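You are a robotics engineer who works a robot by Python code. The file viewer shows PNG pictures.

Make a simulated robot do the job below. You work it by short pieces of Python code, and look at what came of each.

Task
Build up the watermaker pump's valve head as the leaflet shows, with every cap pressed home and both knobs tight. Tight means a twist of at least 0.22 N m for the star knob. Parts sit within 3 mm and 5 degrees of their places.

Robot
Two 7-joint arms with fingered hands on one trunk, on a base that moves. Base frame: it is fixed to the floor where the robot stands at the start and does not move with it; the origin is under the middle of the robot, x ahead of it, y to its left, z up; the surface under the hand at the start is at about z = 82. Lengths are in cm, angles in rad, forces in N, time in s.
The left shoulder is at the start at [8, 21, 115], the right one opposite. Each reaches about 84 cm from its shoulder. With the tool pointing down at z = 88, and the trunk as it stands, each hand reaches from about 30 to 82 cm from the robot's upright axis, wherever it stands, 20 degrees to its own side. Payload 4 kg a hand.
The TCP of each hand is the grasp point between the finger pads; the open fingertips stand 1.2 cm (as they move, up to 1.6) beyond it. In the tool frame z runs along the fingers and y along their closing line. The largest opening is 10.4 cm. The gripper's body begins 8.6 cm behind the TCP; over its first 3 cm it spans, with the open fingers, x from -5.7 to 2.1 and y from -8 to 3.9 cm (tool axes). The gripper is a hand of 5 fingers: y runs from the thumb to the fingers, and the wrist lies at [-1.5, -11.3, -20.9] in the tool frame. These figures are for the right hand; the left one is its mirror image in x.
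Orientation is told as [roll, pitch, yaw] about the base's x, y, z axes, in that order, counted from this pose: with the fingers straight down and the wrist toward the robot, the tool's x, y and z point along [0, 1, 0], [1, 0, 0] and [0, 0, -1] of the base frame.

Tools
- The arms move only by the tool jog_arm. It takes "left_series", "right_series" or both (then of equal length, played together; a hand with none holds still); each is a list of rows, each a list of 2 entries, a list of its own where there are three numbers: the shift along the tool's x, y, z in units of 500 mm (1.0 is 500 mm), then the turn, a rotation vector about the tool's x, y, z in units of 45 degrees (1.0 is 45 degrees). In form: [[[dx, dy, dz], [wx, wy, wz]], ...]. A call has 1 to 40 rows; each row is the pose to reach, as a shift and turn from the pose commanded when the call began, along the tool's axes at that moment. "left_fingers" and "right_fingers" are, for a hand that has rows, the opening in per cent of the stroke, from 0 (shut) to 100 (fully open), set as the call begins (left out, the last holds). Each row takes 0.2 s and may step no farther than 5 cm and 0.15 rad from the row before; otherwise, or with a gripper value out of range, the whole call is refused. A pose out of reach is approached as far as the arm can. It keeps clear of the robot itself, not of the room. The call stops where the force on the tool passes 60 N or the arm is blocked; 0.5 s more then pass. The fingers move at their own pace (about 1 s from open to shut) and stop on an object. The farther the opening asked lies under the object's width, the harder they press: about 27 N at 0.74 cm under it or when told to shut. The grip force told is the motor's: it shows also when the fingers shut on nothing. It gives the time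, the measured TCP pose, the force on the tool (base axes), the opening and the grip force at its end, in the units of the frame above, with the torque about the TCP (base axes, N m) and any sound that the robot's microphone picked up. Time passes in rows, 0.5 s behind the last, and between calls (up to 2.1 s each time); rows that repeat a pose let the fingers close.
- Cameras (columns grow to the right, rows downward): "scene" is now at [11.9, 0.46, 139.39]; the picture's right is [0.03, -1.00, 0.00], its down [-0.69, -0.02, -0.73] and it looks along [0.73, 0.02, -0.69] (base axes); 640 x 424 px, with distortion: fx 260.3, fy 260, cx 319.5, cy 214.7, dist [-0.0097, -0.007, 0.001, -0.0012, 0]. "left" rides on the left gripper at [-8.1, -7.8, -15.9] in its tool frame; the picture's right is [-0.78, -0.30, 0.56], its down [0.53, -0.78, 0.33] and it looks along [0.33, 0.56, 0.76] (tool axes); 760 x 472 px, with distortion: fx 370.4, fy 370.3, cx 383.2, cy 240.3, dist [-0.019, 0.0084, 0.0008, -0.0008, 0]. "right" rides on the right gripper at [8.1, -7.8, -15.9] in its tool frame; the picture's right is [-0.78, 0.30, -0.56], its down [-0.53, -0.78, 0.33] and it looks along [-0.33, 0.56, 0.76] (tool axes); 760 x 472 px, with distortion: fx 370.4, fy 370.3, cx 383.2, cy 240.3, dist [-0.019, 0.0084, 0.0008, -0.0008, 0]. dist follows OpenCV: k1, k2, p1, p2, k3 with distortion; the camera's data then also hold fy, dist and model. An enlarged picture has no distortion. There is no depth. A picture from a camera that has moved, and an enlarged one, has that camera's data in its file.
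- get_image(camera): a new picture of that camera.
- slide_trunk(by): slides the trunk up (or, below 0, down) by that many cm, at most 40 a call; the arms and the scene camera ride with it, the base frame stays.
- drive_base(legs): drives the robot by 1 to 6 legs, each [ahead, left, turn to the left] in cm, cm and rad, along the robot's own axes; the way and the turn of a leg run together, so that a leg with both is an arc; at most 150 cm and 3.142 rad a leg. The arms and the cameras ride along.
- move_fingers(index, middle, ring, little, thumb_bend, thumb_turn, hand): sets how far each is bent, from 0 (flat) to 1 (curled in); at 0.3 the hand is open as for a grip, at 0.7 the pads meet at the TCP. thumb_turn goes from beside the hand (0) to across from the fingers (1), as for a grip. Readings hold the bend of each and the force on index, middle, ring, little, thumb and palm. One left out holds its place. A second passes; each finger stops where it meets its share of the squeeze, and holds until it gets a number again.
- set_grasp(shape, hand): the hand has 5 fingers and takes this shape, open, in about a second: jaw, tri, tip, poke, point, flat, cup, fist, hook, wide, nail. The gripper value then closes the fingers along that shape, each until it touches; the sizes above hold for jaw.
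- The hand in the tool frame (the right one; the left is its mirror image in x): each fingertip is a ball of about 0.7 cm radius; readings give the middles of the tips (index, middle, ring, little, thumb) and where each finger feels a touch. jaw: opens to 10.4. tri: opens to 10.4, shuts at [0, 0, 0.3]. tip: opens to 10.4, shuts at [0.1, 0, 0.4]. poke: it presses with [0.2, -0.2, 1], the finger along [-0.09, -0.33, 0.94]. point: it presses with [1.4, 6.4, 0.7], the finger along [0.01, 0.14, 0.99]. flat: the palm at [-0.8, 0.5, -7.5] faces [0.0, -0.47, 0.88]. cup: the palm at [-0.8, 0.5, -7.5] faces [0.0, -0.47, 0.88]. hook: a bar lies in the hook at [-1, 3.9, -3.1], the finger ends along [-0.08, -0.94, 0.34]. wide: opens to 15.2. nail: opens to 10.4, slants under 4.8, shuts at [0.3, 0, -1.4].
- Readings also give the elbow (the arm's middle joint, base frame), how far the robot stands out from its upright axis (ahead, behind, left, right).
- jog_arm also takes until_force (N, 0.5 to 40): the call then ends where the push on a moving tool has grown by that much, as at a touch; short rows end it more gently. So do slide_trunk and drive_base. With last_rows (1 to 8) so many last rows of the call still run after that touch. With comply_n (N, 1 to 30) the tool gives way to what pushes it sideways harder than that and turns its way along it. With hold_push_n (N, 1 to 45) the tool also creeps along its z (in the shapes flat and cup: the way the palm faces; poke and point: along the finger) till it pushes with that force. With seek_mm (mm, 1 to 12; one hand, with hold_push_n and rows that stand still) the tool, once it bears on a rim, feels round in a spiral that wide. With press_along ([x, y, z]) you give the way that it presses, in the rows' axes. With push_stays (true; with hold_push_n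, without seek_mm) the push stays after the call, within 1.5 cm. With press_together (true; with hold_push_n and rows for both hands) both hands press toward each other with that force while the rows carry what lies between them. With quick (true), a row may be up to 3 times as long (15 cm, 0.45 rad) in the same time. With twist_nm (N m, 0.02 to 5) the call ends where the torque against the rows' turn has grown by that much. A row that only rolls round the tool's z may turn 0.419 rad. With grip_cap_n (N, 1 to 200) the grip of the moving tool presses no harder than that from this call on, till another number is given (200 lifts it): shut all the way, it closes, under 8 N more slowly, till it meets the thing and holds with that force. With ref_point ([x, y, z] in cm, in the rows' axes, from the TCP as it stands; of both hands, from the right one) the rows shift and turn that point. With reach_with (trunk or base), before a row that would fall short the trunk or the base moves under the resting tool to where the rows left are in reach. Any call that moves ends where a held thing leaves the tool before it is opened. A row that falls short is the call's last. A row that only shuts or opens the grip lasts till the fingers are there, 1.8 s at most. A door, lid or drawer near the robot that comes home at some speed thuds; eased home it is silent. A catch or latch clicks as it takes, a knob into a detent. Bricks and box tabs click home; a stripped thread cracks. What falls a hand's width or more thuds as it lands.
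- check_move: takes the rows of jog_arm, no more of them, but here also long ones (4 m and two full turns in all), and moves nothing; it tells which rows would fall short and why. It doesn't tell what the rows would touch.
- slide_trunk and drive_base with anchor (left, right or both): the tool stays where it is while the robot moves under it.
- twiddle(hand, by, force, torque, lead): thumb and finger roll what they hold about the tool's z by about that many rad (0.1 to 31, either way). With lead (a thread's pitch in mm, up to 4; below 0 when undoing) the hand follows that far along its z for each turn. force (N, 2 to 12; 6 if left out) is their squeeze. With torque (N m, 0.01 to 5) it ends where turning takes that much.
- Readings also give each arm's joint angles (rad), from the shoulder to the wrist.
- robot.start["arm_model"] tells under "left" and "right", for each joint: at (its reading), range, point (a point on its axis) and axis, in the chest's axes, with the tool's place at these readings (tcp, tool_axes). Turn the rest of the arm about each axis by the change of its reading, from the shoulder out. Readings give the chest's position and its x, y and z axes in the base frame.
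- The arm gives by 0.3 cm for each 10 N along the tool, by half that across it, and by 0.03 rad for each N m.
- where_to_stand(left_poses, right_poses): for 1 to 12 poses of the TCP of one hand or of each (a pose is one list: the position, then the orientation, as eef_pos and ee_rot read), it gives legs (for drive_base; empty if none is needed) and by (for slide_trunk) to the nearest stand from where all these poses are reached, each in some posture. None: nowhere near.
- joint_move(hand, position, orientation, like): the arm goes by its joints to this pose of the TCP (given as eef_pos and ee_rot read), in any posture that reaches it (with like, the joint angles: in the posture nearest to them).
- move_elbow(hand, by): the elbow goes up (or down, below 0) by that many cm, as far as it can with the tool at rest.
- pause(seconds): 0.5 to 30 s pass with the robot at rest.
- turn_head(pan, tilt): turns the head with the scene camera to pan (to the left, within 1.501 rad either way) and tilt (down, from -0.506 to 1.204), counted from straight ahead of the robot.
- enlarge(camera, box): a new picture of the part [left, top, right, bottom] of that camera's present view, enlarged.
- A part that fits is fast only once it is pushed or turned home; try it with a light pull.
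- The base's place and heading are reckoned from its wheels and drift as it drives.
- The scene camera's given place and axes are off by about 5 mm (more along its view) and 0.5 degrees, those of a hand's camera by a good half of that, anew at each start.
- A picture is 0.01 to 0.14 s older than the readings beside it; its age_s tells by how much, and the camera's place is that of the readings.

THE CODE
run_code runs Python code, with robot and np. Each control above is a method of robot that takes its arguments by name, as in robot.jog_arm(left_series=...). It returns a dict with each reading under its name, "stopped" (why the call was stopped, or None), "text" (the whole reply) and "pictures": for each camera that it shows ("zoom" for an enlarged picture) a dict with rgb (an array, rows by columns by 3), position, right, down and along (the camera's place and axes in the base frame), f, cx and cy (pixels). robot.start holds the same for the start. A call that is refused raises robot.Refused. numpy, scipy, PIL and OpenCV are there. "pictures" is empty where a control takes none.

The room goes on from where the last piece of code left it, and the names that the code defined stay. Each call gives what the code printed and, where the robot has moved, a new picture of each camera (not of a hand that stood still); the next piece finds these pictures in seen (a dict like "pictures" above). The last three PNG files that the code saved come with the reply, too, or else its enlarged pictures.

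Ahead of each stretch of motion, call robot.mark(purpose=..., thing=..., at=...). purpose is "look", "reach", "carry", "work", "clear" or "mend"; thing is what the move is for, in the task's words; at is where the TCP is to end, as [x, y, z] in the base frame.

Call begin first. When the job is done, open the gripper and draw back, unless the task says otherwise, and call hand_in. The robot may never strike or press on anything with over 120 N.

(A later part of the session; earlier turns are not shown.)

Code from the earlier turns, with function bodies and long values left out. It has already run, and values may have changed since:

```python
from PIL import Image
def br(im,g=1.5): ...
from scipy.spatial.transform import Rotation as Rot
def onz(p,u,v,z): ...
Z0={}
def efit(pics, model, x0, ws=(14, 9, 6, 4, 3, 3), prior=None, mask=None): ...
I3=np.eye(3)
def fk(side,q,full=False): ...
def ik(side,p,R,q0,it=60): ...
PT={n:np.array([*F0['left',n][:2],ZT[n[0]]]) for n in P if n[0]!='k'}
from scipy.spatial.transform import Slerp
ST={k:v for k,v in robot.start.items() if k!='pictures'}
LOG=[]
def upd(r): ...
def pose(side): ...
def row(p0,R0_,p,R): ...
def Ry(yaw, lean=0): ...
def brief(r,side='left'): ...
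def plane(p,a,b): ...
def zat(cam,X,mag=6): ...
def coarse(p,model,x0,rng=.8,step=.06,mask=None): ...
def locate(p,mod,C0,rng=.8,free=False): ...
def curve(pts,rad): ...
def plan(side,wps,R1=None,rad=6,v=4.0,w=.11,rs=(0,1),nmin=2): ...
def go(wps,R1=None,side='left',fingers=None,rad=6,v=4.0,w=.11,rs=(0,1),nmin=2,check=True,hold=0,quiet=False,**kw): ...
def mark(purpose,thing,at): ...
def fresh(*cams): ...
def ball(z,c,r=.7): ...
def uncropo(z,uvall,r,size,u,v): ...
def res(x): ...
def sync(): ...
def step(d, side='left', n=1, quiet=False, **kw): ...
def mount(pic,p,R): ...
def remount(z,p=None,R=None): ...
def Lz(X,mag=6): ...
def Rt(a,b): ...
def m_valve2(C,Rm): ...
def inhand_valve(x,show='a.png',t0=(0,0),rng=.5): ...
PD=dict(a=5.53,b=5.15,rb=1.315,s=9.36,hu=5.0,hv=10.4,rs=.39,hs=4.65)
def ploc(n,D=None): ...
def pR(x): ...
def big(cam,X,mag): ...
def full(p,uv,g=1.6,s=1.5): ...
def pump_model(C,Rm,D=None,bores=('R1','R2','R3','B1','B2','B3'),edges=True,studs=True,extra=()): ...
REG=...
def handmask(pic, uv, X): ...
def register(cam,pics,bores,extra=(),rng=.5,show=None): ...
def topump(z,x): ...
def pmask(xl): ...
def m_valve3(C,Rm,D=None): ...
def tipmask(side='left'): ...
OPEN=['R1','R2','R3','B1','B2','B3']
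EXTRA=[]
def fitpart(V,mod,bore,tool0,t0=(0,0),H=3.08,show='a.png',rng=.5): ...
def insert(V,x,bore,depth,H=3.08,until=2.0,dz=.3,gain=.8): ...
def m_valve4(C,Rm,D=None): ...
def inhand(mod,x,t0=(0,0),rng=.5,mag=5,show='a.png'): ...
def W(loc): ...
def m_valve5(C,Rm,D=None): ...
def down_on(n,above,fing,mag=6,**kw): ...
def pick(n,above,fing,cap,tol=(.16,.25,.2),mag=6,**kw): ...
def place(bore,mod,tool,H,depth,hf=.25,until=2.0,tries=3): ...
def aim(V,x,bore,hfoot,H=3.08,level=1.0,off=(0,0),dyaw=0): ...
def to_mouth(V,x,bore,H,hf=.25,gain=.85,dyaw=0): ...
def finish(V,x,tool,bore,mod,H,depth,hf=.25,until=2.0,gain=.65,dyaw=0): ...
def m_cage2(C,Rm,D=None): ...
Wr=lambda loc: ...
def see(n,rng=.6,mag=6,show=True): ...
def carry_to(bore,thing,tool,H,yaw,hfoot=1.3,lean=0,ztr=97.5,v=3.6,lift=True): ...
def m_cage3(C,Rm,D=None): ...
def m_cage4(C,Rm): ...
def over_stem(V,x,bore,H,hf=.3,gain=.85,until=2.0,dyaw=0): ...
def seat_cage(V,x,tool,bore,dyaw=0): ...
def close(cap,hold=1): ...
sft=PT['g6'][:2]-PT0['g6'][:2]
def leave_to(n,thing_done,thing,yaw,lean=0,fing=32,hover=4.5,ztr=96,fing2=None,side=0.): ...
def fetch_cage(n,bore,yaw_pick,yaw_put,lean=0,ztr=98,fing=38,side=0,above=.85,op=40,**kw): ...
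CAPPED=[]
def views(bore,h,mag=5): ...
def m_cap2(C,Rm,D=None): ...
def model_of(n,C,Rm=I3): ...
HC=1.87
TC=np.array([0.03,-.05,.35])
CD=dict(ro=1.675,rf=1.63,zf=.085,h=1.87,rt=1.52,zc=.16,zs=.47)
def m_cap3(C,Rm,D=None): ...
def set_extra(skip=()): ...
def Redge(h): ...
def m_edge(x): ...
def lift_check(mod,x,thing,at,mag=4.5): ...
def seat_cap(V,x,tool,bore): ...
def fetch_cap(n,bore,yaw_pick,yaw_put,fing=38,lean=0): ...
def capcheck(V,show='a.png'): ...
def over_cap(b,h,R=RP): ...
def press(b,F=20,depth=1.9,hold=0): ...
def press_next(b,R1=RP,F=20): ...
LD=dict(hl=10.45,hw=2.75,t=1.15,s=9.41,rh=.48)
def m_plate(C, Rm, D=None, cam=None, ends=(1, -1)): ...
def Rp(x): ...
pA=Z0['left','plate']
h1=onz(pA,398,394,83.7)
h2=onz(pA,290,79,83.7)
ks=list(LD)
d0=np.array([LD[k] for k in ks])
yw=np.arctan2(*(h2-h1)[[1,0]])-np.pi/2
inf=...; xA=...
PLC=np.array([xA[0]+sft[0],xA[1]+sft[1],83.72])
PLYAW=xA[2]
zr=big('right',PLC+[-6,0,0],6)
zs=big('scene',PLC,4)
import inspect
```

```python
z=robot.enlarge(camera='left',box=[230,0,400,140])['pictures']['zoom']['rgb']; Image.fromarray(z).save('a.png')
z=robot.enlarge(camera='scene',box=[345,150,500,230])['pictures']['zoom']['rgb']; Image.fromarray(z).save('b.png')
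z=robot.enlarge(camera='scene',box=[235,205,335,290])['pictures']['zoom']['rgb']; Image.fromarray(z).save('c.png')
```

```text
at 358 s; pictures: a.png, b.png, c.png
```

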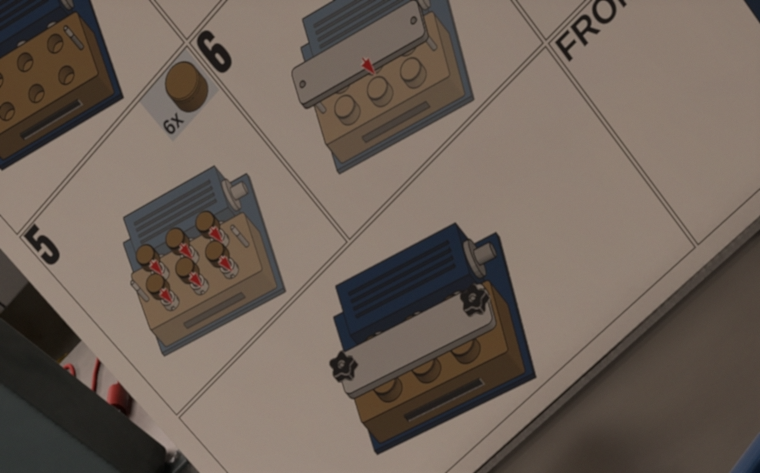

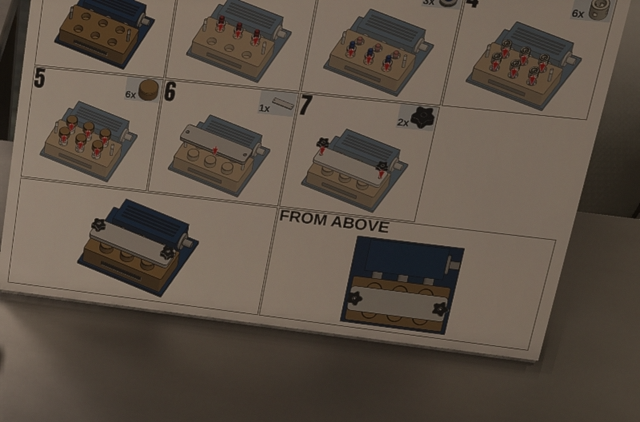

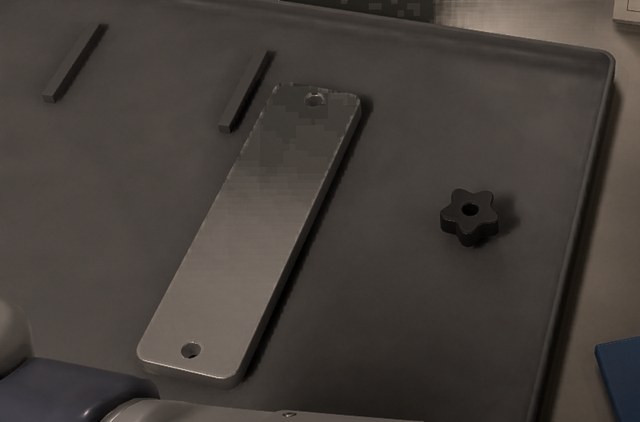

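```python
LD.update(hl=10.61,hw=2.89,s=9.411,rh=.476)
p,R=pose('left')
Rpk=Ry(np.degrees(PLYAW))
rows=plan('left',[[p[0],p[1],96.5],[PLC[0],PLC[1],95],[PLC[0],PLC[1],88.5],[PLC[0],PLC[1],83.7]],Rpk,rad=8,rs=(.1,.8))
print(len(rows)); c=robot.check_move(left_series=rows); print(c['text'])
# whole: pick -> place
for yaw in (15.6,-164.4):
    cen=W([0,0,3.1])
    seq=[(p+[0,0,5],R),(PLC+[0,0,10],Ry(-60)),(PLC+[0,0,5],Rpk),(PLC,Rpk),(PLC+[0,0,10],Rpk),((PLC+cen)/2+[0,0,10],Ry((yaw-102)/2)),(cen+[0,0,4],Ry(yaw)),(cen,Ry(yaw))]
    c=robot.check_move(left_series=[row(p,R,a,b) for a,b in seq]); print(yaw,c['text'])
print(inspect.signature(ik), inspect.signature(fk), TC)
```

```text
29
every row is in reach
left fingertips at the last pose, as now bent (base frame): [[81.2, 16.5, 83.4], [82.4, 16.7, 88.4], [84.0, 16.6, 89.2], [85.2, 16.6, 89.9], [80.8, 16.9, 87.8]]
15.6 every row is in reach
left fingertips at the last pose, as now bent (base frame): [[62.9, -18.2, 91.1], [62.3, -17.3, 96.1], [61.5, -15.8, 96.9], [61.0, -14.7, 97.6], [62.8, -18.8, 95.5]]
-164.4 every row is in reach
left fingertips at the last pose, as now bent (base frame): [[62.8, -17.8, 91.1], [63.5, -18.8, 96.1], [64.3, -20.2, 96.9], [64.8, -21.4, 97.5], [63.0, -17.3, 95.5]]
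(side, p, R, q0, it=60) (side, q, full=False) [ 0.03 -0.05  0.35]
at 358 s; pictures: scene
```

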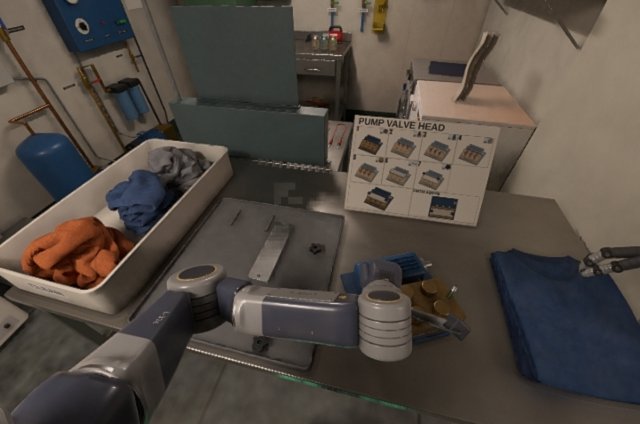

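```python
print(len(LOG), type(LOG[-1]), list(LOG[-1].keys())[:8] if isinstance(LOG[-1],dict) else LOG[-1])
best=[]
for r in LOG:
    try:
        pz=r['left_eef_pos']; e=r['left_ee_rot']
        if pz[1]<-5 and pz[2]<94: best.append((round(np.degrees(e[2]),1),pz,r['left_joint angles']))
    except Exception as ex: pass
best.sort(key=lambda a:a[0]); 
for b in best[::max(1,len(best)//8)]+best[-2:]: print(b)
print(robot.start['arm_model']['left']['range'])
p,R=pose('left'); cen=W([0,0,3.1])
for yaw in (15.6,25,35):
    seq=[(p+[0,0,5],R),(cen+[0,0,4],Ry(yaw)),(cen,Ry(yaw))]
    c=robot.check_move(left_series=[row(p,R,a,b) for a,b in seq]); print(yaw,c['text'][:300])
```

```text
170 <class 'dict'> ['stopped', 'text', 't', 'left_eef_pos', 'left_ee_rot', 'left_wrist_force', 'left_wrist_torque', 'left_width']
(np.float64(-39.7), [58.86, -13.25, 92.28], [0.0, 1.546, -1.696, 1.843, 0.888, -1.227, 1.293])
(np.float64(-32.9), [59.02, -13.43, 91.5], [-0.03, 1.133, -1.456, 1.827, 0.562, -1.513, 1.159])
(np.float64(-29.7), [67.09, -22.48, 91.27], [-0.302, 1.333, -1.468, 1.279, 0.737, -1.276, 1.121])
(np.float64(-25.3), [67.09, -22.76, 89.65], [-0.349, 1.403, -1.614, 1.237, 0.792, -1.251, 1.278])
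(np.float64(-25.1), [66.49, -22.58, 92.83], [-0.347, 1.356, -1.332, 1.297, 0.709, -1.457, 1.131])
(np.float64(-24.9), [58.95, -13.08, 91.04], [-0.042, 1.084, -1.623, 1.923, 0.216, -1.585, 1.447])
(np.float64(-19.8), [60.55, -18.62, 91.61], [-0.281, 1.581, -1.7, 1.552, 0.956, -1.403, 1.573])
(np.float64(-2.9), [61.92, -24.42, 92.07], [-0.565, 1.389, -1.501, 1.183, 0.714, -1.634, 1.662])
(np.float64(4.8), [64.6, -11.86, 89.68], [-0.23, 1.414, -1.672, 1.501, 0.815, -1.677, 1.801])
(np.float64(5.0), [64.2, -11.89, 89.65], [-0.311, 1.616, -1.78, 1.45, 1.063, -1.677, 1.801])
(np.float64(5.0), [64.36, -11.66, 92.15], [-0.302, 1.672, -1.751, 1.459, 1.108, -1.705, 1.777])
[[-1.8675, 1.8675], [-1.15192, 2.16421], [-2.56563, 2.56563], [0.03491, 2.56563], [-2.86234, 2.86234], [-2.00713, 2.00713], [-3.00197, 3.00197]]
15.6 every row is in reach
left fingertips at the last pose, as now bent (base frame): [[62.9, -18.2, 91.1], [62.3, -17.3, 96.1], [61.5, -15.8, 96.9], [61.0, -14.7, 97.6], [62.8, -18.8, 95.5]]
25 every row is in reach
left fingertips at the last pose, as now bent (base frame): [[63.0, -18.2, 91.1], [62.1, -17.4, 96.1], [61.2, -16.1, 96.9], [60.5, -15.1, 97.6], [62.9, -18.8, 95.5]]
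35 every row is in reach
left fingertips at the last pose, as now bent (base frame): [[63.0, -18.2, 91.1], [62.0, -17.5, 96.1], [60.9, -16.4, 96.9], [60.0, -15.5, 97.6], [63.0, -18.8, 95.5]]
at 358 s; pictures: scene
```

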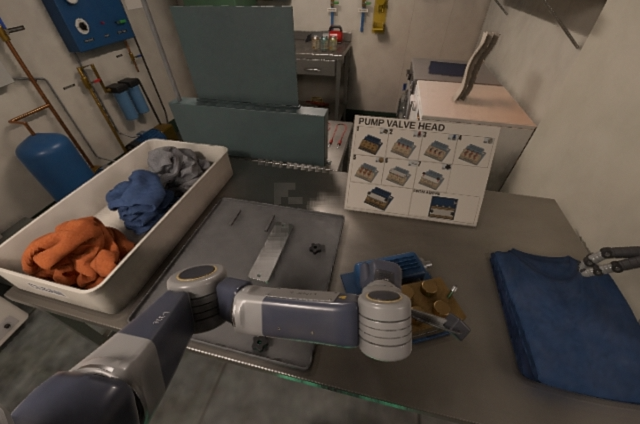

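```python
p,R=pose('left')
mark('reach','plate',PLC)
Rpk=Ry(np.degrees(PLYAW))
r=go([[p[0],p[1],96.5],[PLC[0],PLC[1],95],[PLC[0],PLC[1],88.3]],Rpk,rad=8,rs=(.12,.9))
if not r['stopped']:
    r=upd(robot.set_grasp(shape='tri',hand='left')); brief(r); print(r['left_fingertips'])
```

```text
t 363.6 stopped None | eef_pos [81.53, 16.57, 88.33] ee_rot [-0.007, 0.004, -1.776] wrist_force [-0.7, 0.1, -0.3] wrist_torque [0.0, 0.02, 0.0] width 0.0 grasp_force 0.1 finger forces [0.0, 0.0, 0.0, 0.0, 0.0, 0.0]
    left joints allow a turn about the tool's z of: [0.349, -4.014]
t 364.5 stopped None | eef_pos [81.53, 16.58, 88.35] ee_rot [-0.007, 0.004, -1.776] wrist_force [0.0, -0.7, 0.0] wrist_torque [-0.02, -0.01, 0.0] width 9.54 grasp_force 0.0 finger forces [0.0, 0.0, 0.0, 0.0, 0.0, 0.1]
[[-0.8, 5.32, 0.49], [0.79, 5.62, 0.41], [2.45, -0.71, -5.43], [3.58, -0.95, -6.23], [0.13, -5.58, 0.21]]
at 365 s; pictures: scene, left
```

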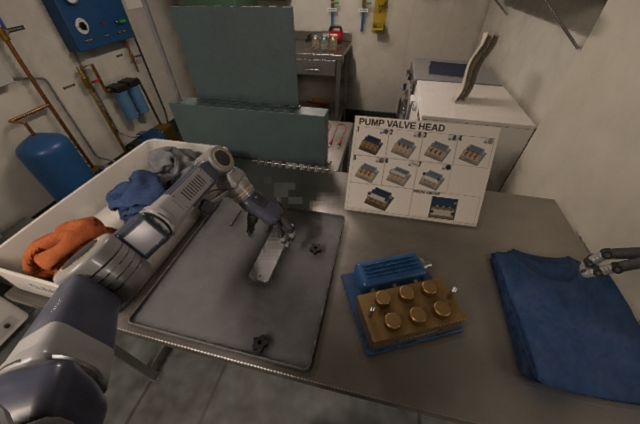

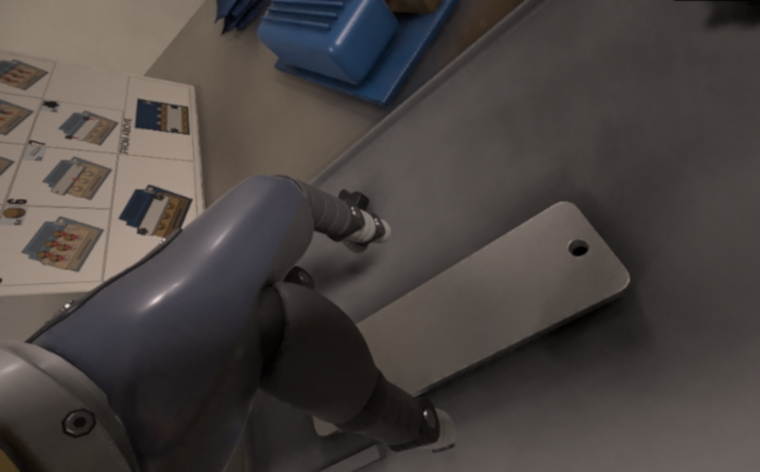

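```python
def plate_pics(C,Rm):
    fresh('left')
    return Lz(C+Rm@[0,-4.5,0],1.7), Lz(C+Rm@[0,-LD['s'],0],4.5)
def Rpl(yaw): return Rot.from_euler('z',yaw).as_matrix()
za,zb=plate_pics(PLC,Rpl(PLYAW))
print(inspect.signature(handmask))
print(Rp([0,0,0,PLYAW,0,0]), PLC+Rpl(PLYAW)@[0,-LD['s'],0])
mod=lambda x:m_plate(x[:3],Rpl(x[3]),ends=(-1,))
x0=coarse(za,mod,np.array([*PLC,PLYAW]),.6,.04)
x,inf=efit([za,zb],mod,x0,ws=(14,10,8,6,4,3,3),mask=handmask)
print(x,np.degrees(x[3]),inf['inl'],inf['n'],inf['med'])
Image.fromarray(full(za,inf['uv'][0],s=1.3)).save('a.png'); Image.fromarray(full(zb,inf['uv'][1],s=1.3)).save('b.png')
```

```text
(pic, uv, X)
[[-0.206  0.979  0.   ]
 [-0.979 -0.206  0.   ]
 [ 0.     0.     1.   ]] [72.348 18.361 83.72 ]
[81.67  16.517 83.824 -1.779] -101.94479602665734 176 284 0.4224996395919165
at 367 s; pictures: a.png, b.png
```

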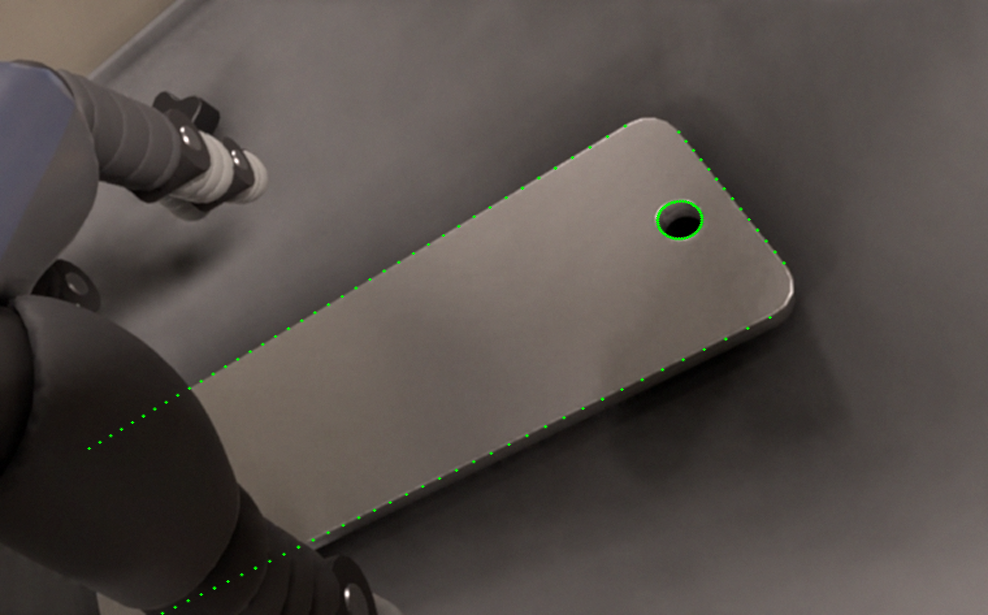

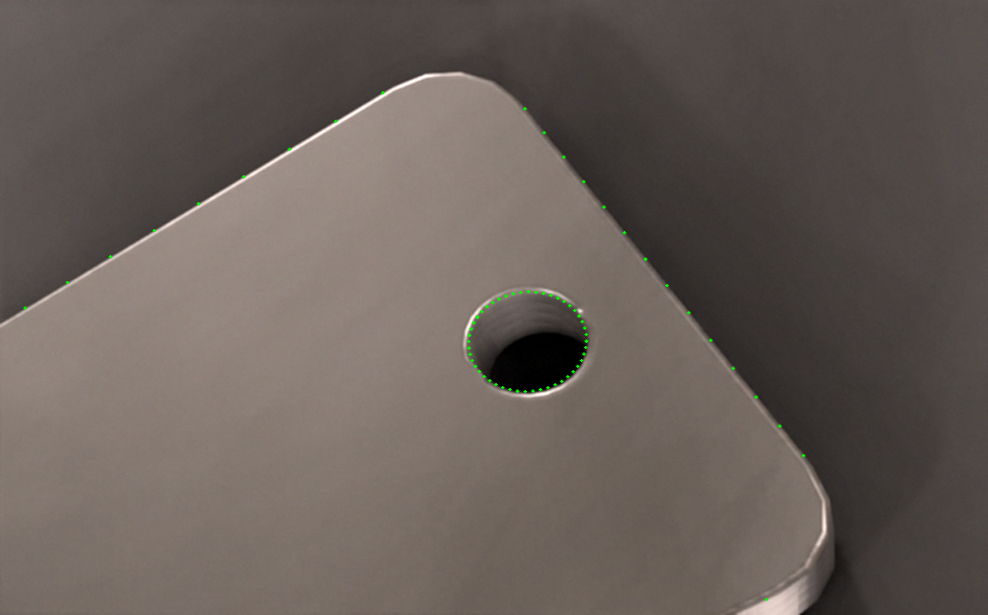

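```python
xP=x.copy()
# thickness from the hole's lower rim
t,i2=efit([zb],lambda t:[([('c',-t[0],LD['rh'],'far')],xP[:3]+Rpl(xP[3])@[0,-LD['s'],0],Rpl(xP[3]))],[1.1],ws=(20,12,8,4)); print('thick',t,i2['inl'])
p,R=pose('left')
Rg=Ry(np.degrees(xP[3]))@Rot.from_euler('x',-1,degrees=True).as_matrix()
tg=np.array([xP[0],xP[1],83.7])-Rg@np.array([0.03,-0.05,0])
zs=[87.6,86.6,85.6,84.9,84.4,84.1,83.85,83.65,83.45,83.3]
rows=[]
for i,zz in enumerate(zs):
    f=min(1,(i+1)/3); Ri=Slerp([0,1],Rot.from_matrix([R,Rg]))([f])[0].as_matrix()
    rows.append(row(p,R,np.array([*(p[:2]+(tg[:2]-p[:2])*f),zz]),Ri))
r=upd(robot.jog_arm(left_series=rows,left_fingers=72.,until_force=2.5)); brief(r); print(r['left_fingertips'],r.get('left_touch'))
```

```text
thick [1.162] 20
t 371.8 stopped stopped in row 10 (left hand): the force on the tool changed by as much as was asked; the commanded pose now lies on the row's line, as far along as the tool got | eef_pos [81.57, 16.43, 83.71] ee_rot [-0.002, -0.015, -1.781] wrist_force [0.6, -0.1, -0.5] wrist_torque [0.03, 0.0, -0.01] width 7.36 grasp_force 0.0 finger forces [0.0, 0.0, 0.0, 0.0, 0.1, 0.0]
    left joints allow a turn about the tool's z of: [0.349, -4.014] / stopped in row 10 (left hand): the force on the tool changed by as much as was asked; the commanded pose now lies on the row's line, as far along as the tool got
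[[-0.97, 4.51, 0.44], [0.98, 4.51, 0.36], [2.45, -0.75, -5.58], [3.67, -0.82, -6.2], [0.04, -4.48, 0.35]] None
at 372 s; pictures: scene, left
```

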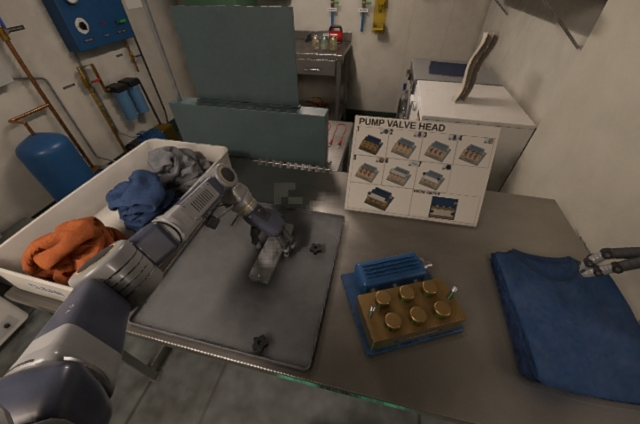

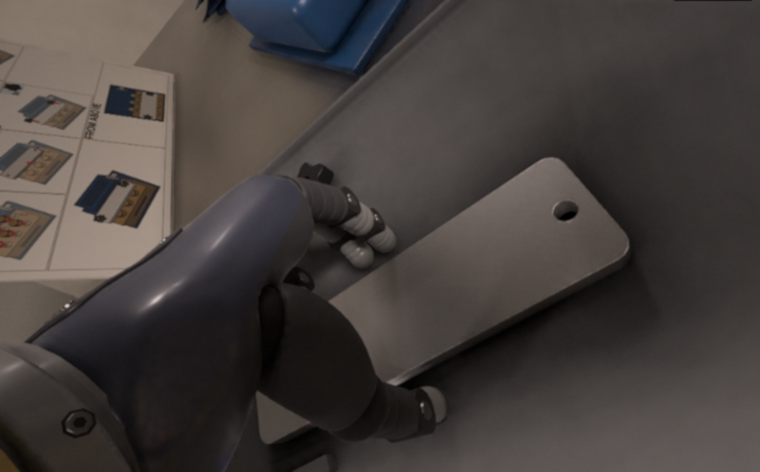

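```python
LD['t']=1.16
def plate_in_tool(C,yaw,free=False,t0=(0,0),show=True):
    za,zb=plate_pics(C,Rpl(yaw)); p,R=pose('left')
    mod=lambda x:m_plate(x[:3],Rt(*t0)@Rpl(x[3]),ends=(-1,))
    x0=coarse(za,mod,np.array([*C,yaw]),.5,.04)
    x,inf=efit([za,zb],mod,x0,ws=(14,10,8,6,4,3,3),mask=handmask); x=np.array([*x,*t0])
    if free: x,inf=efit([za,zb],lambda x:m_plate(x[:3],Rp(x),ends=(-1,)),x,ws=(8,6,4,3,3),mask=handmask)
    Rr_=R.T@Rp(x); 
    print('plate',x[:3],np.degrees(x[3:]),inf['inl'],inf['n'],'%.2f'%inf['med'],'tool',R.T@(x[:3]-p),'long axis in tool',Rr_[:,1],'up',Rr_[:,2])
    if show: Image.fromarray(full(za,inf['uv'][0],s=1.3)).save('a.png')
    return x,R.T@(x[:3]-p),Rr_
x,tl,Rr_=plate_in_tool(xP[:3],xP[3])
```

```text
plate [81.584 16.479 83.964] [-101.991    0.       0.   ] 154 284 0.43 tool [ 0.003 -0.047 -0.254] long axis in tool [ 1.    -0.001 -0.002] up [-0.002  0.015 -1.   ]
at 372 s; pictures: a.png
```

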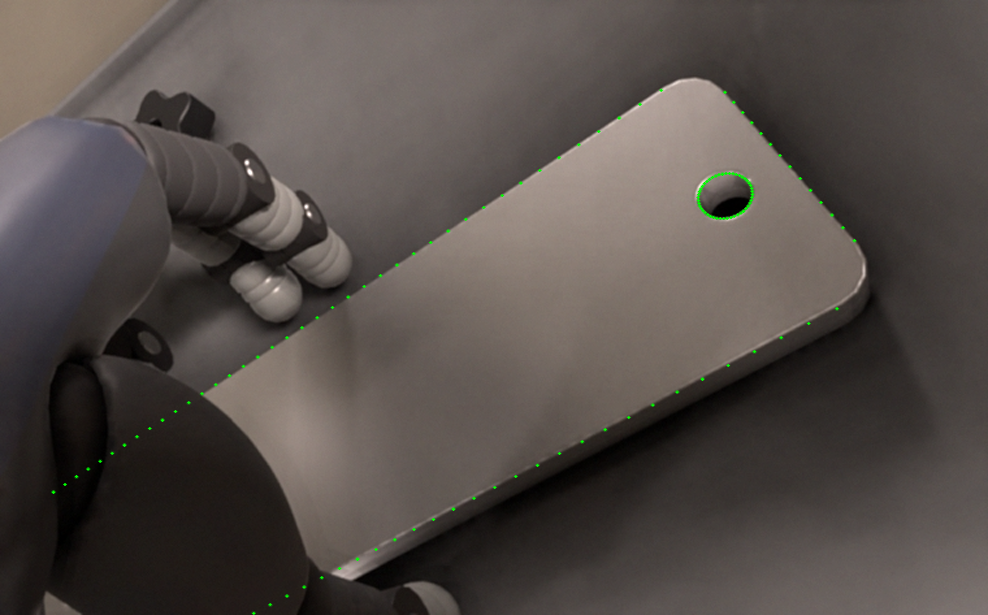

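```python
r=close(14,hold=1)
print(r['left_finger forces'], r['left_width'])
x,tl,Rr_=plate_in_tool(x[:3],x[3])
```

```text
t 373.7 stopped None | eef_pos [81.56, 16.33, 83.63] ee_rot [-0.002, -0.015, -1.781] wrist_force [0.7, -0.3, -0.1] wrist_torque [-0.02, -0.02, -0.01] width 5.2 grasp_force 14.0 finger forces [7.0, 7.4, 0.1, 0.1, 13.1, 0.0]
    left joints allow a turn about the tool's z of: [0.349, -4.014]
[[-0.92, 3.32, 0.44], [0.79, 3.33, 0.39], [0.02, -3.54, 0.24]] [[-0.91, 2.88, 0.37], [0.88, 2.89, 0.38], None, None, [-0.05, -2.99, 0.28]]
[7.0, 7.4, 0.1, 0.1, 13.1, 0.0] 5.2
plate [81.584 16.446 83.86 ] [-102.008    0.       0.   ] 151 284 0.46 tool [-0.001 -0.115 -0.232] long axis in tool [ 1.    -0.001 -0.002] up [-0.002  0.015 -1.   ]
at 374 s; pictures: scene, left, a.png
```

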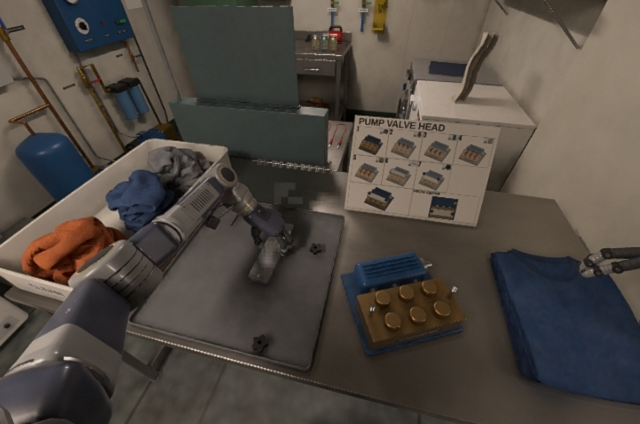

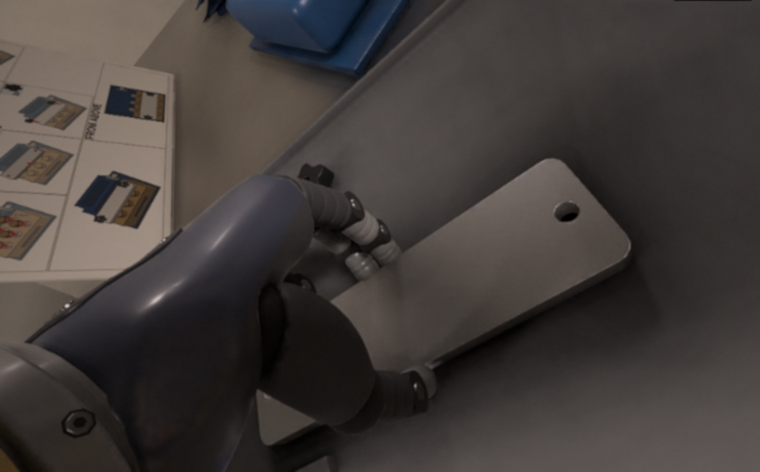

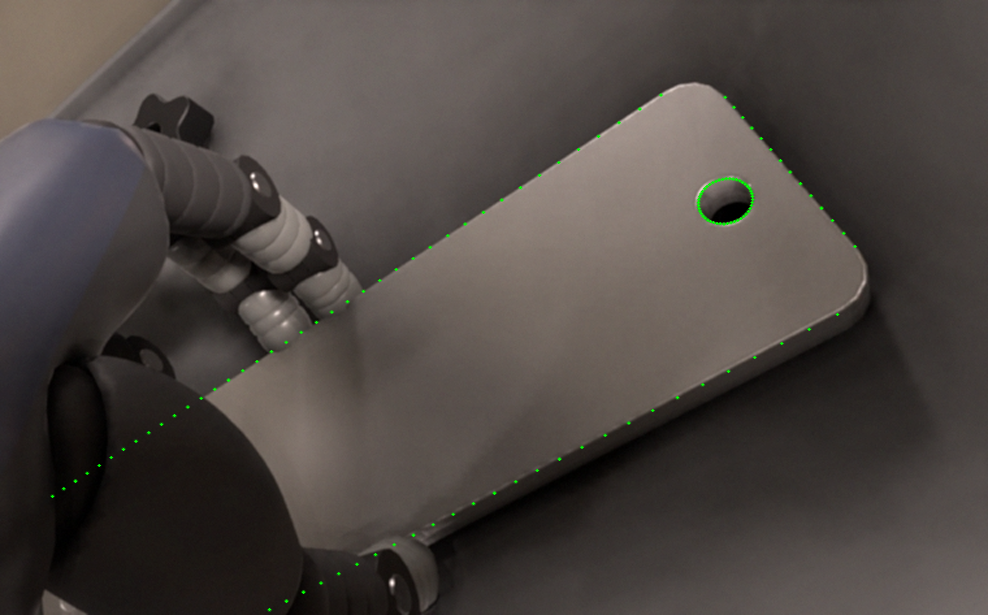

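```python
mark('carry','plate',W([0,0,3.0]))
r=step([0,0,1.0],n=3,hold=2); print([r['left_fingertips'][i] for i in (0,1,4)],r.get('left_touch'),r.get('left_mean force'))
x,tl,Rr_=plate_in_tool(x[:3]+[0,0,1.0],x[3],free=True)
```

```text
t 375.0 stopped None | eef_pos [81.53, 16.49, 84.5] ee_rot [-0.002, -0.015, -1.781] wrist_force [-0.7, 0.2, -3.7] wrist_torque [-0.03, -0.02, 0.01] width 5.12 grasp_force 14.3 finger forces [6.2, 7.1, 0.1, 0.1, 13.2, 0.0]
    left joints allow a turn about the tool's z of: [0.349, -4.014]
[[-0.92, 3.32, 0.44], [0.79, 3.33, 0.39], [0.02, -3.54, 0.24]] [[-0.94, 2.87, 0.4], [0.86, 2.78, 0.38], None, None, [0.02, -3.04, 0.31]] [-0.16, 0.12, -3.87]
plate [81.59  16.669 84.801] [-102.054    1.042    0.144] 136 284 0.44 tool [ 0.02  -0.183 -0.304] long axis in tool [1.    0.    0.004] up [ 0.004  0.032 -0.999]
at 375 s; pictures: scene, left, a.png
```

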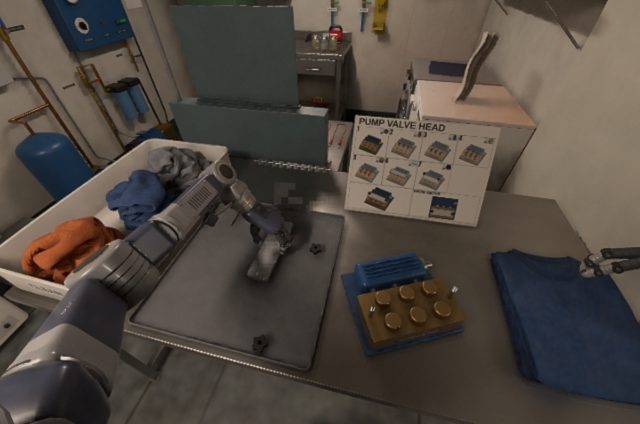

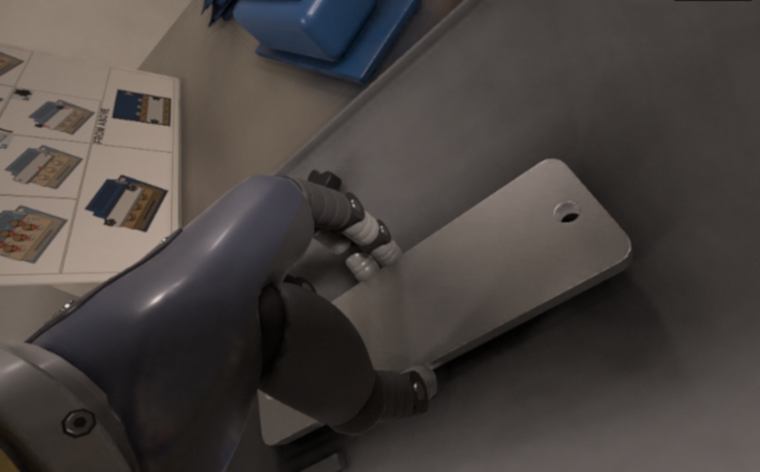

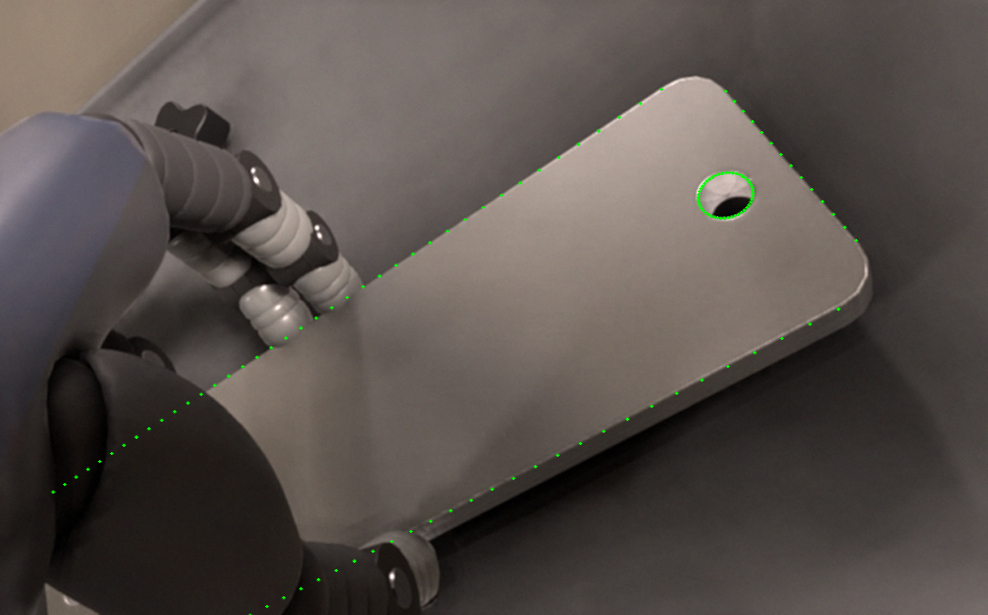

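```python
p,R=pose('left')
TPL=np.array([0.01,-0.15,-0.26])
R1=Ry(np.degrees(REG['left'][3]))@Rot.from_euler('x',-1,degrees=True).as_matrix()
tg=W([0,0,4.68+.9+1.16])-R1@TPL
print(tg, onz(robot.get_image(camera='scene')['pictures']['scene'],(345,209),82.3) if True else None)
mid=p+(tg-p)*.3
r=go([[p[0],p[1],90.5],[mid[0],mid[1],96.2],[tg[0],tg[1],96.2],tg],R1,rad=6,v=2.8,w=.1,rs=(.1,.88))
print([r['left_fingertips'][i] for i in (0,1,4)],r.get('left_touch'))
```

```text
Traceback (most recent call last):
  File "code123", line 5, in <module>
    print(tg, onz(robot.get_image(camera='scene')['pictures']['scene'],(345,209),82.3) if True else None)
              ~~~^^^^^^^^^^^^^^^^^^^^^^^^^^^^^^^^^^^^^^^^^^^^^^^^^^^^^^^^^^^^^^^^^^^^^
TypeError: onz() missing 1 required positional argument: 'z'
at 375 s; pictures: none, as the robot has not moved
```

```python
print(tg, onz(robot.get_image(camera='scene')['pictures']['scene'],345,209,82.3))
mid=p+(tg-p)*.3
r=go([[p[0],p[1],90.5],[mid[0],mid[1],96.2],[tg[0],tg[1],96.2],tg],R1,rad=6,v=2.8,w=.1,rs=(.1,.88))
print([r['left_fingertips'][i] for i in (0,1,4)],r.get('left_touch'))
```

```text
[ 63.045 -17.958  94.813] [102.661  -5.418  82.3  ]
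t 382.6 stopped None | eef_pos [63.22, -18.03, 94.93] ee_rot [0.0, -0.019, 0.271] wrist_force [1.2, -1.0, -4.9] wrist_torque [-0.03, -0.05, -0.03] width 5.13 grasp_force 13.8 finger forces [6.1, 7.3, 0.0, 0.0, 13.3, 0.0]
    left joints allow a turn about the tool's z of: [3.491, -1.222]
[[-0.92, 3.32, 0.44], [0.91, 3.36, 0.42], [0.02, -3.54, 0.24]] [[-0.93, 2.78, 0.35], [0.93, 2.79, 0.37], None, None, [0.08, -3.02, 0.3]]
at 383 s; pictures: scene, left
```

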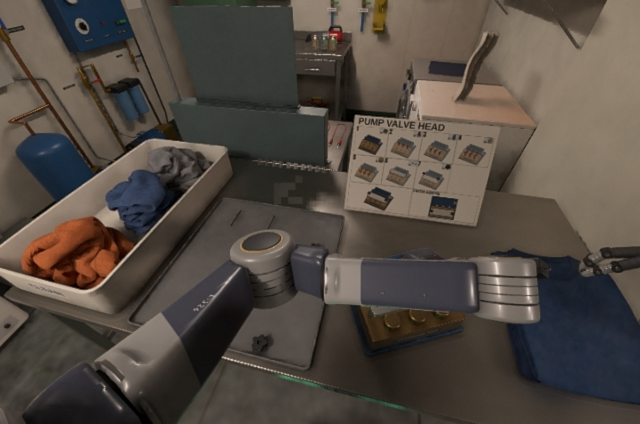

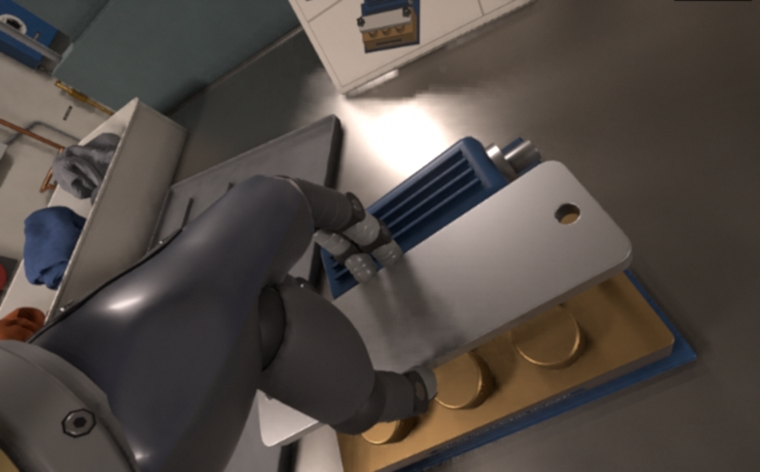

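```python
def plate_occ(C,Rm,pad=.12):
    # true where a world point is NOT hidden by the plate
    lo=np.array([-LD['hw']-pad,-LD['hl']-pad,-LD['t']-.03]); hi=np.array([LD['hw']+pad,LD['hl']+pad,.03])
    def m(pic,uv,X):
        o=Rm.T@(np.array(pic['position'])-C); d=(X-np.array(pic['position']))@Rm
        with np.errstate(divide='ignore',invalid='ignore'):
            t1=(lo-o)/d; t2=(hi-o)/d
        tn=np.minimum(t1,t2).max(1); tf=np.maximum(t1,t2).min(1)
        return ~((tn<tf)&(tn<1))
    return m
fresh('left','right'); p,R=pose('left')
Cw=p+R@TPL; Rw=Rpl(REG['left'][3])
l=Lz(W([-2.5,-3.5,1.5]),1.45); lv=Lz(Cw+Rw@[0,-LD['s'],0],4.5)
r_=big('right',Wr([0,0,2.5]),2.6); rv=big('right',Wr(ploc('S2')+[0,0,5]),6); rv1=big('right',Wr(ploc('S1')+[0,0,5]),6)
Image.fromarray(br(l['rgb']) if False else l['rgb']).save('a.png'); Image.fromarray(r_['rgb']).save('b.png'); Image.fromarray(np.vstack([rv['rgb'],rv1['rgb']])).save('c.png')
print(PD, OPEN, len(EXTRA), CD, HC, CAPPED)
for pr,C,Rm in pump_model(np.zeros(3),I3,bores=()): print(pr,C)
```

```text
{'a': 5.60189, 'b': 5.2139109999999995, 'rb': 1.3219649999999998, 's': 9.405705, 'hu': 5.222015, 'hv': 10.61624, 'rs': 0.39203099999999996, 'hs': 4.680059999999999} [] 6 {'ro': 1.675, 'rf': 1.645, 'zf': 0.085, 'h': 1.87, 'rt': 1.535, 'zc': 0.16, 'zs': 0.47} 1.87 ['B3', 'R1', 'R3', 'R2', 'B2', 'B1']
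[('l', (-5.222015, -9.91624, 0), (-5.222015, 9.91624, 0), 50), ('l', (5.222015, -9.91624, 0), (5.222015, 9.91624, 0), 50), ('l', (-4.522015, -10.61624, 0), (4.522015, -10.61624, 0), 30), ('l', (-4.522015, 10.61624, 0), (4.522015, 10.61624, 0), 30)] [0. 0. 0.]
[('s', 0.2, 2.8, 0.39203099999999996), ('c', 0, 0.39203099999999996, 'near')] [0.    9.406 0.   ]
[('s', 0.2, 2.8, 0.39203099999999996), ('c', 0, 0.39203099999999996, 'near')] [ 0.    -9.406  0.   ]
at 383 s; pictures: a.png, b.png, c.png
```

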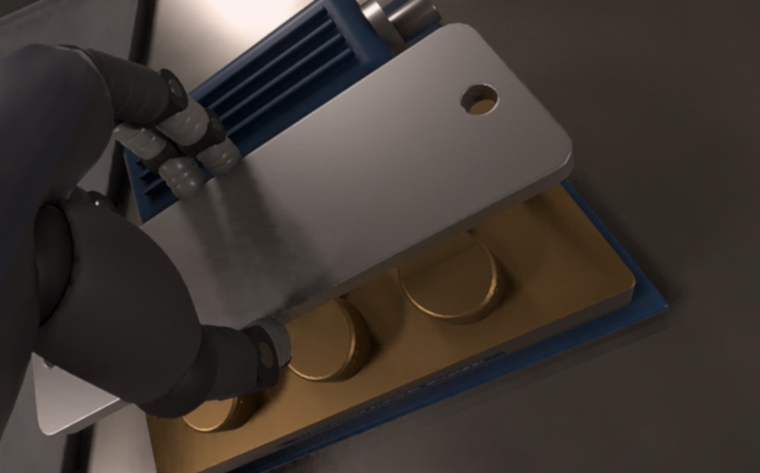

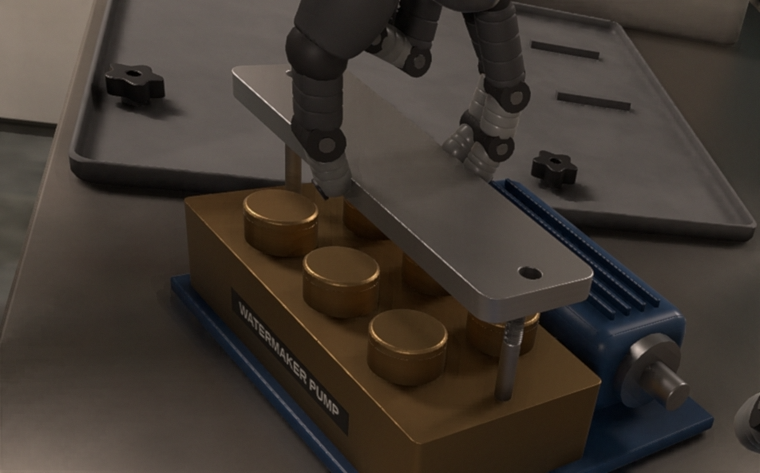

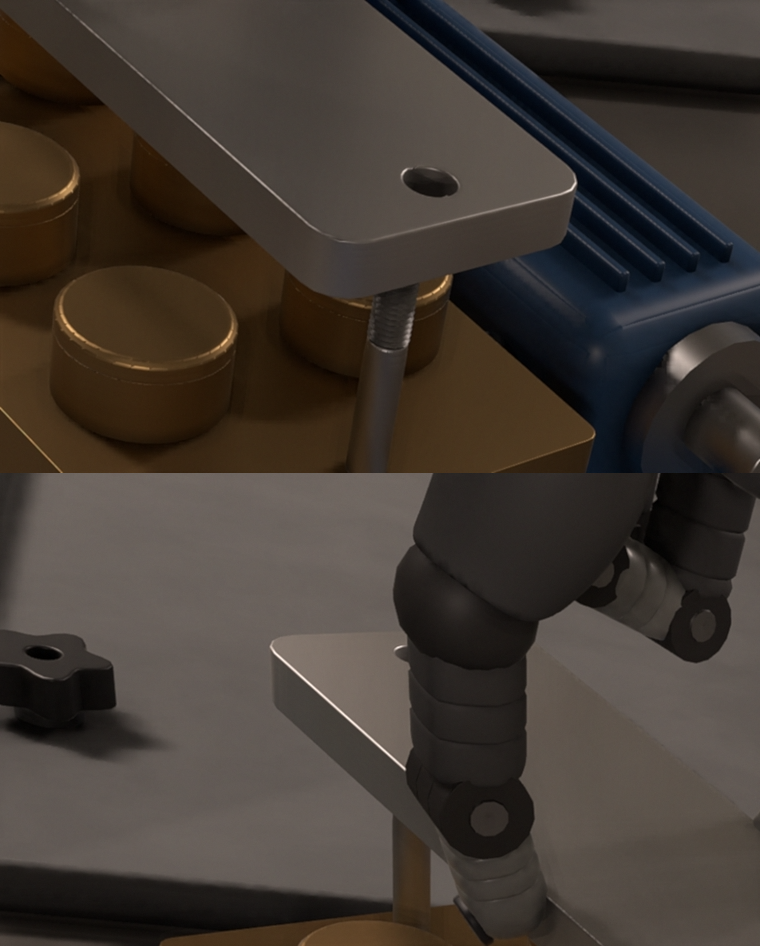

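```python
def m_plate2(C,Rm):
    hl,hw,t=LD['hl'],LD['hw'],LD['t']; ch=.04
    pr=[('l',(hw,-hl+1,-ch),(hw,hl-1,-ch),60),('l',(-hw+ch/2,-hl+1,-ch/2),(-hw+ch/2,hl-1,-ch/2),60),('l',(-hw,-hl+1,-t+ch),(-hw,hl-1,-t+ch),60),
        ('l',(-hw+1,-hl+ch/2,-ch/2),(hw-1,-hl+ch/2,-ch/2),20),('l',(-hw+1,hl,-ch),(hw-1,hl,-ch),20)]
    return [(pr,C,Rm),([('c',0,LD['rh']+.01,'all')],np.array(C)+Rm@[0,-LD['s'],0],Rm)]
def fingermask():
    p,R=pose('left'); T=np.array(ST['left_fingertips']); segs=[]
    for i,sg,r in ((0,1,.75),(1,1,.75),(4,-1,.95)):
        for k in np.linspace(0,8,14): segs.append((p+R@(T[i]+np.array([0,sg*min(k*.45,1.3),-k])),r+.1*min(k,4)))
    def m(pic,uv,X):
        o=pic['position']; d=X-o; L=np.linalg.norm(d,axis=1); d=d/L[:,None]; ok=np.ones(len(X),bool)
        for c,r in segs:
            t=(c-o)@d.T; dist=np.linalg.norm(c-o-d*t[:,None],axis=1); ok&=~((dist<r)&(t<L+.3))
        return ok
    return m
def plate_views(show=True):
    fresh('left','right'); p,R=pose('left')
    Cw=p+R@TPL; Rw=R@Rot.from_euler('x',1,degrees=True).as_matrix()@Ry(0).T; h=Cw[2]-REG['left'][2]
    l=Lz(W([-2.5,-3.0,1.5]),1.4); lv=Lz(Cw+Rw@[0,-LD['s'],0],3.5); l2=Lz(W([-3.5,-8,0.5]),3)
    r_=big('right',Wr([0,0,2.5]),2.6); rv=big('right',Wr(ploc('S2')+[0,0,h-2.5]),6); rv1=big('right',Wr(ploc('S1')+[-1,0,h-3]),6)
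    set_extra(); fm=fingermask(); out={}
    for cam,pics in (('left',[l,l2]),('right',[r_,rv,rv1])):
        xp=REG[cam].copy(); mod=lambda x:pump_model(x[:3],pR(x),bores=(),extra=EXTRA)
        if cam=='left': po=plate_occ(Cw,Rw,.2); mk=lambda pic,uv,X: po(pic,uv,X)&handmask(pic,uv,X)
        else:
            T=lambda X:(X-xp[:3])@pR(xp)@pR(REG['left']).T+REG['left'][:3]
            po=plate_occ(Cw,Rw,.25); mk=lambda pic,uv,X: po(dict(position=T(np.array(pic['position']))),uv,T(X))&fm(dict(position=T(np.array(pic['position']))),uv,T(X))
        x0=coarse(pics[0],mod,xp.copy(),.45,.04,mask=mk)
        x,inf=efit(pics,mod,x0,ws=(10,8,6,4,3,2.5,2.5),prior=lambda x:np.concatenate([(x[4:6]-xp[4:6])/.002,[(x[3]-xp[3])/.005]]),mask=mk)
        print(cam,'reg',x[:3],np.degrees(x[3:]),inf['inl'],inf['n'],'%.2f'%inf['med']); out[cam]=(x,inf)
    xl,xr_=out['left'][0],out['right'][0]
    V=dict(xl=xl,xr=xr_,l=topump(l,xl),lv=topump(lv,xl),r=topump(r_,xr_),rv=topump(rv,xr_),rv1=topump(rv1,xr_))
    Rl_=pR(xl); X0=Rl_.T@(Cw-xl[:3]); rv0=Rot.from_matrix(Rl_.T@Rw).as_rotvec()
    def mk(pic,uv,X):
        Xw=X@Rl_.T+xl[:3]; ow=Rl_@pic['position']+xl[:3]
        ok=fm(dict(position=ow),uv,Xw)
        if pic is V['l'] or pic is V['lv'] or np.linalg.norm(pic['position']-V['l']['position'])<1: ok&=handmask(l if pic['f']<600 else lv,uv,Xw)
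        return ok
    mod=lambda x:m_plate2(x[:3],Rp(x))
    x0=coarse(V['lv'],mod,np.array([*X0,rv0[2],rv0[0],rv0[1]]),.3,.03,mask=mk)
    P_=[V['l'],V['lv'],V['r'],V['rv'],V['rv1']]
    x,inf=efit(P_,mod,x0,ws=(12,10,8,6,4,3,3),mask=mk)
    V['P']=P_; V['mk']=mk
    for s in ('S1','S2'):
        print(s,'hole bottom - stud top',x[:3]+Rp(x)@(ploc(s)+[0,0,-LD['t']])-ploc(s)-[0,0,PD['hs']])
    print('plate',x[:3],np.degrees(x[3:]),inf['inl'],inf['n'],'%.2f'%inf['med'],'tool',R.T@(Rl_@x[:3]+xl[:3]-p))
    if show:
        Image.fromarray(full(l,np.vstack([out['left'][1]['uv'][0],inf['uv'][0]]),s=1.4)).save('a.png')
        Image.fromarray(full(r_,np.vstack([out['right'][1]['uv'][0],inf['uv'][2]]),s=1.4,g=1.4)).save('b.png')
        Image.fromarray(np.vstack([full(rv,np.vstack([out['right'][1]['uv'][1],inf['uv'][3]]),s=1.2,g=1.4),full(rv1,np.vstack([out['right'][1]['uv'][2],inf['uv'][4]]),s=1.2,g=1.4)])).save('c.png')
    return V,x
V,x=plate_views()
```

```text
left reg [ 62.922 -17.972  88.351] [15.578  1.722 -2.701] 199 1224 0.38
right reg [ 62.753 -17.807  88.247] [15.494  0.017  0.35 ] 571 1836 0.62
S1 hole bottom - stud top [ 0.365 -0.045  0.766]
S2 hole bottom - stud top [ 0.435 -0.044  0.98 ]
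plate [ 0.457 -0.031  6.712] [ 0.2   -0.659  2.79 ] 301 1340 0.54 tool [-0.005 -0.172 -0.15 ]
at 383 s; pictures: a.png, b.png, c.png
```

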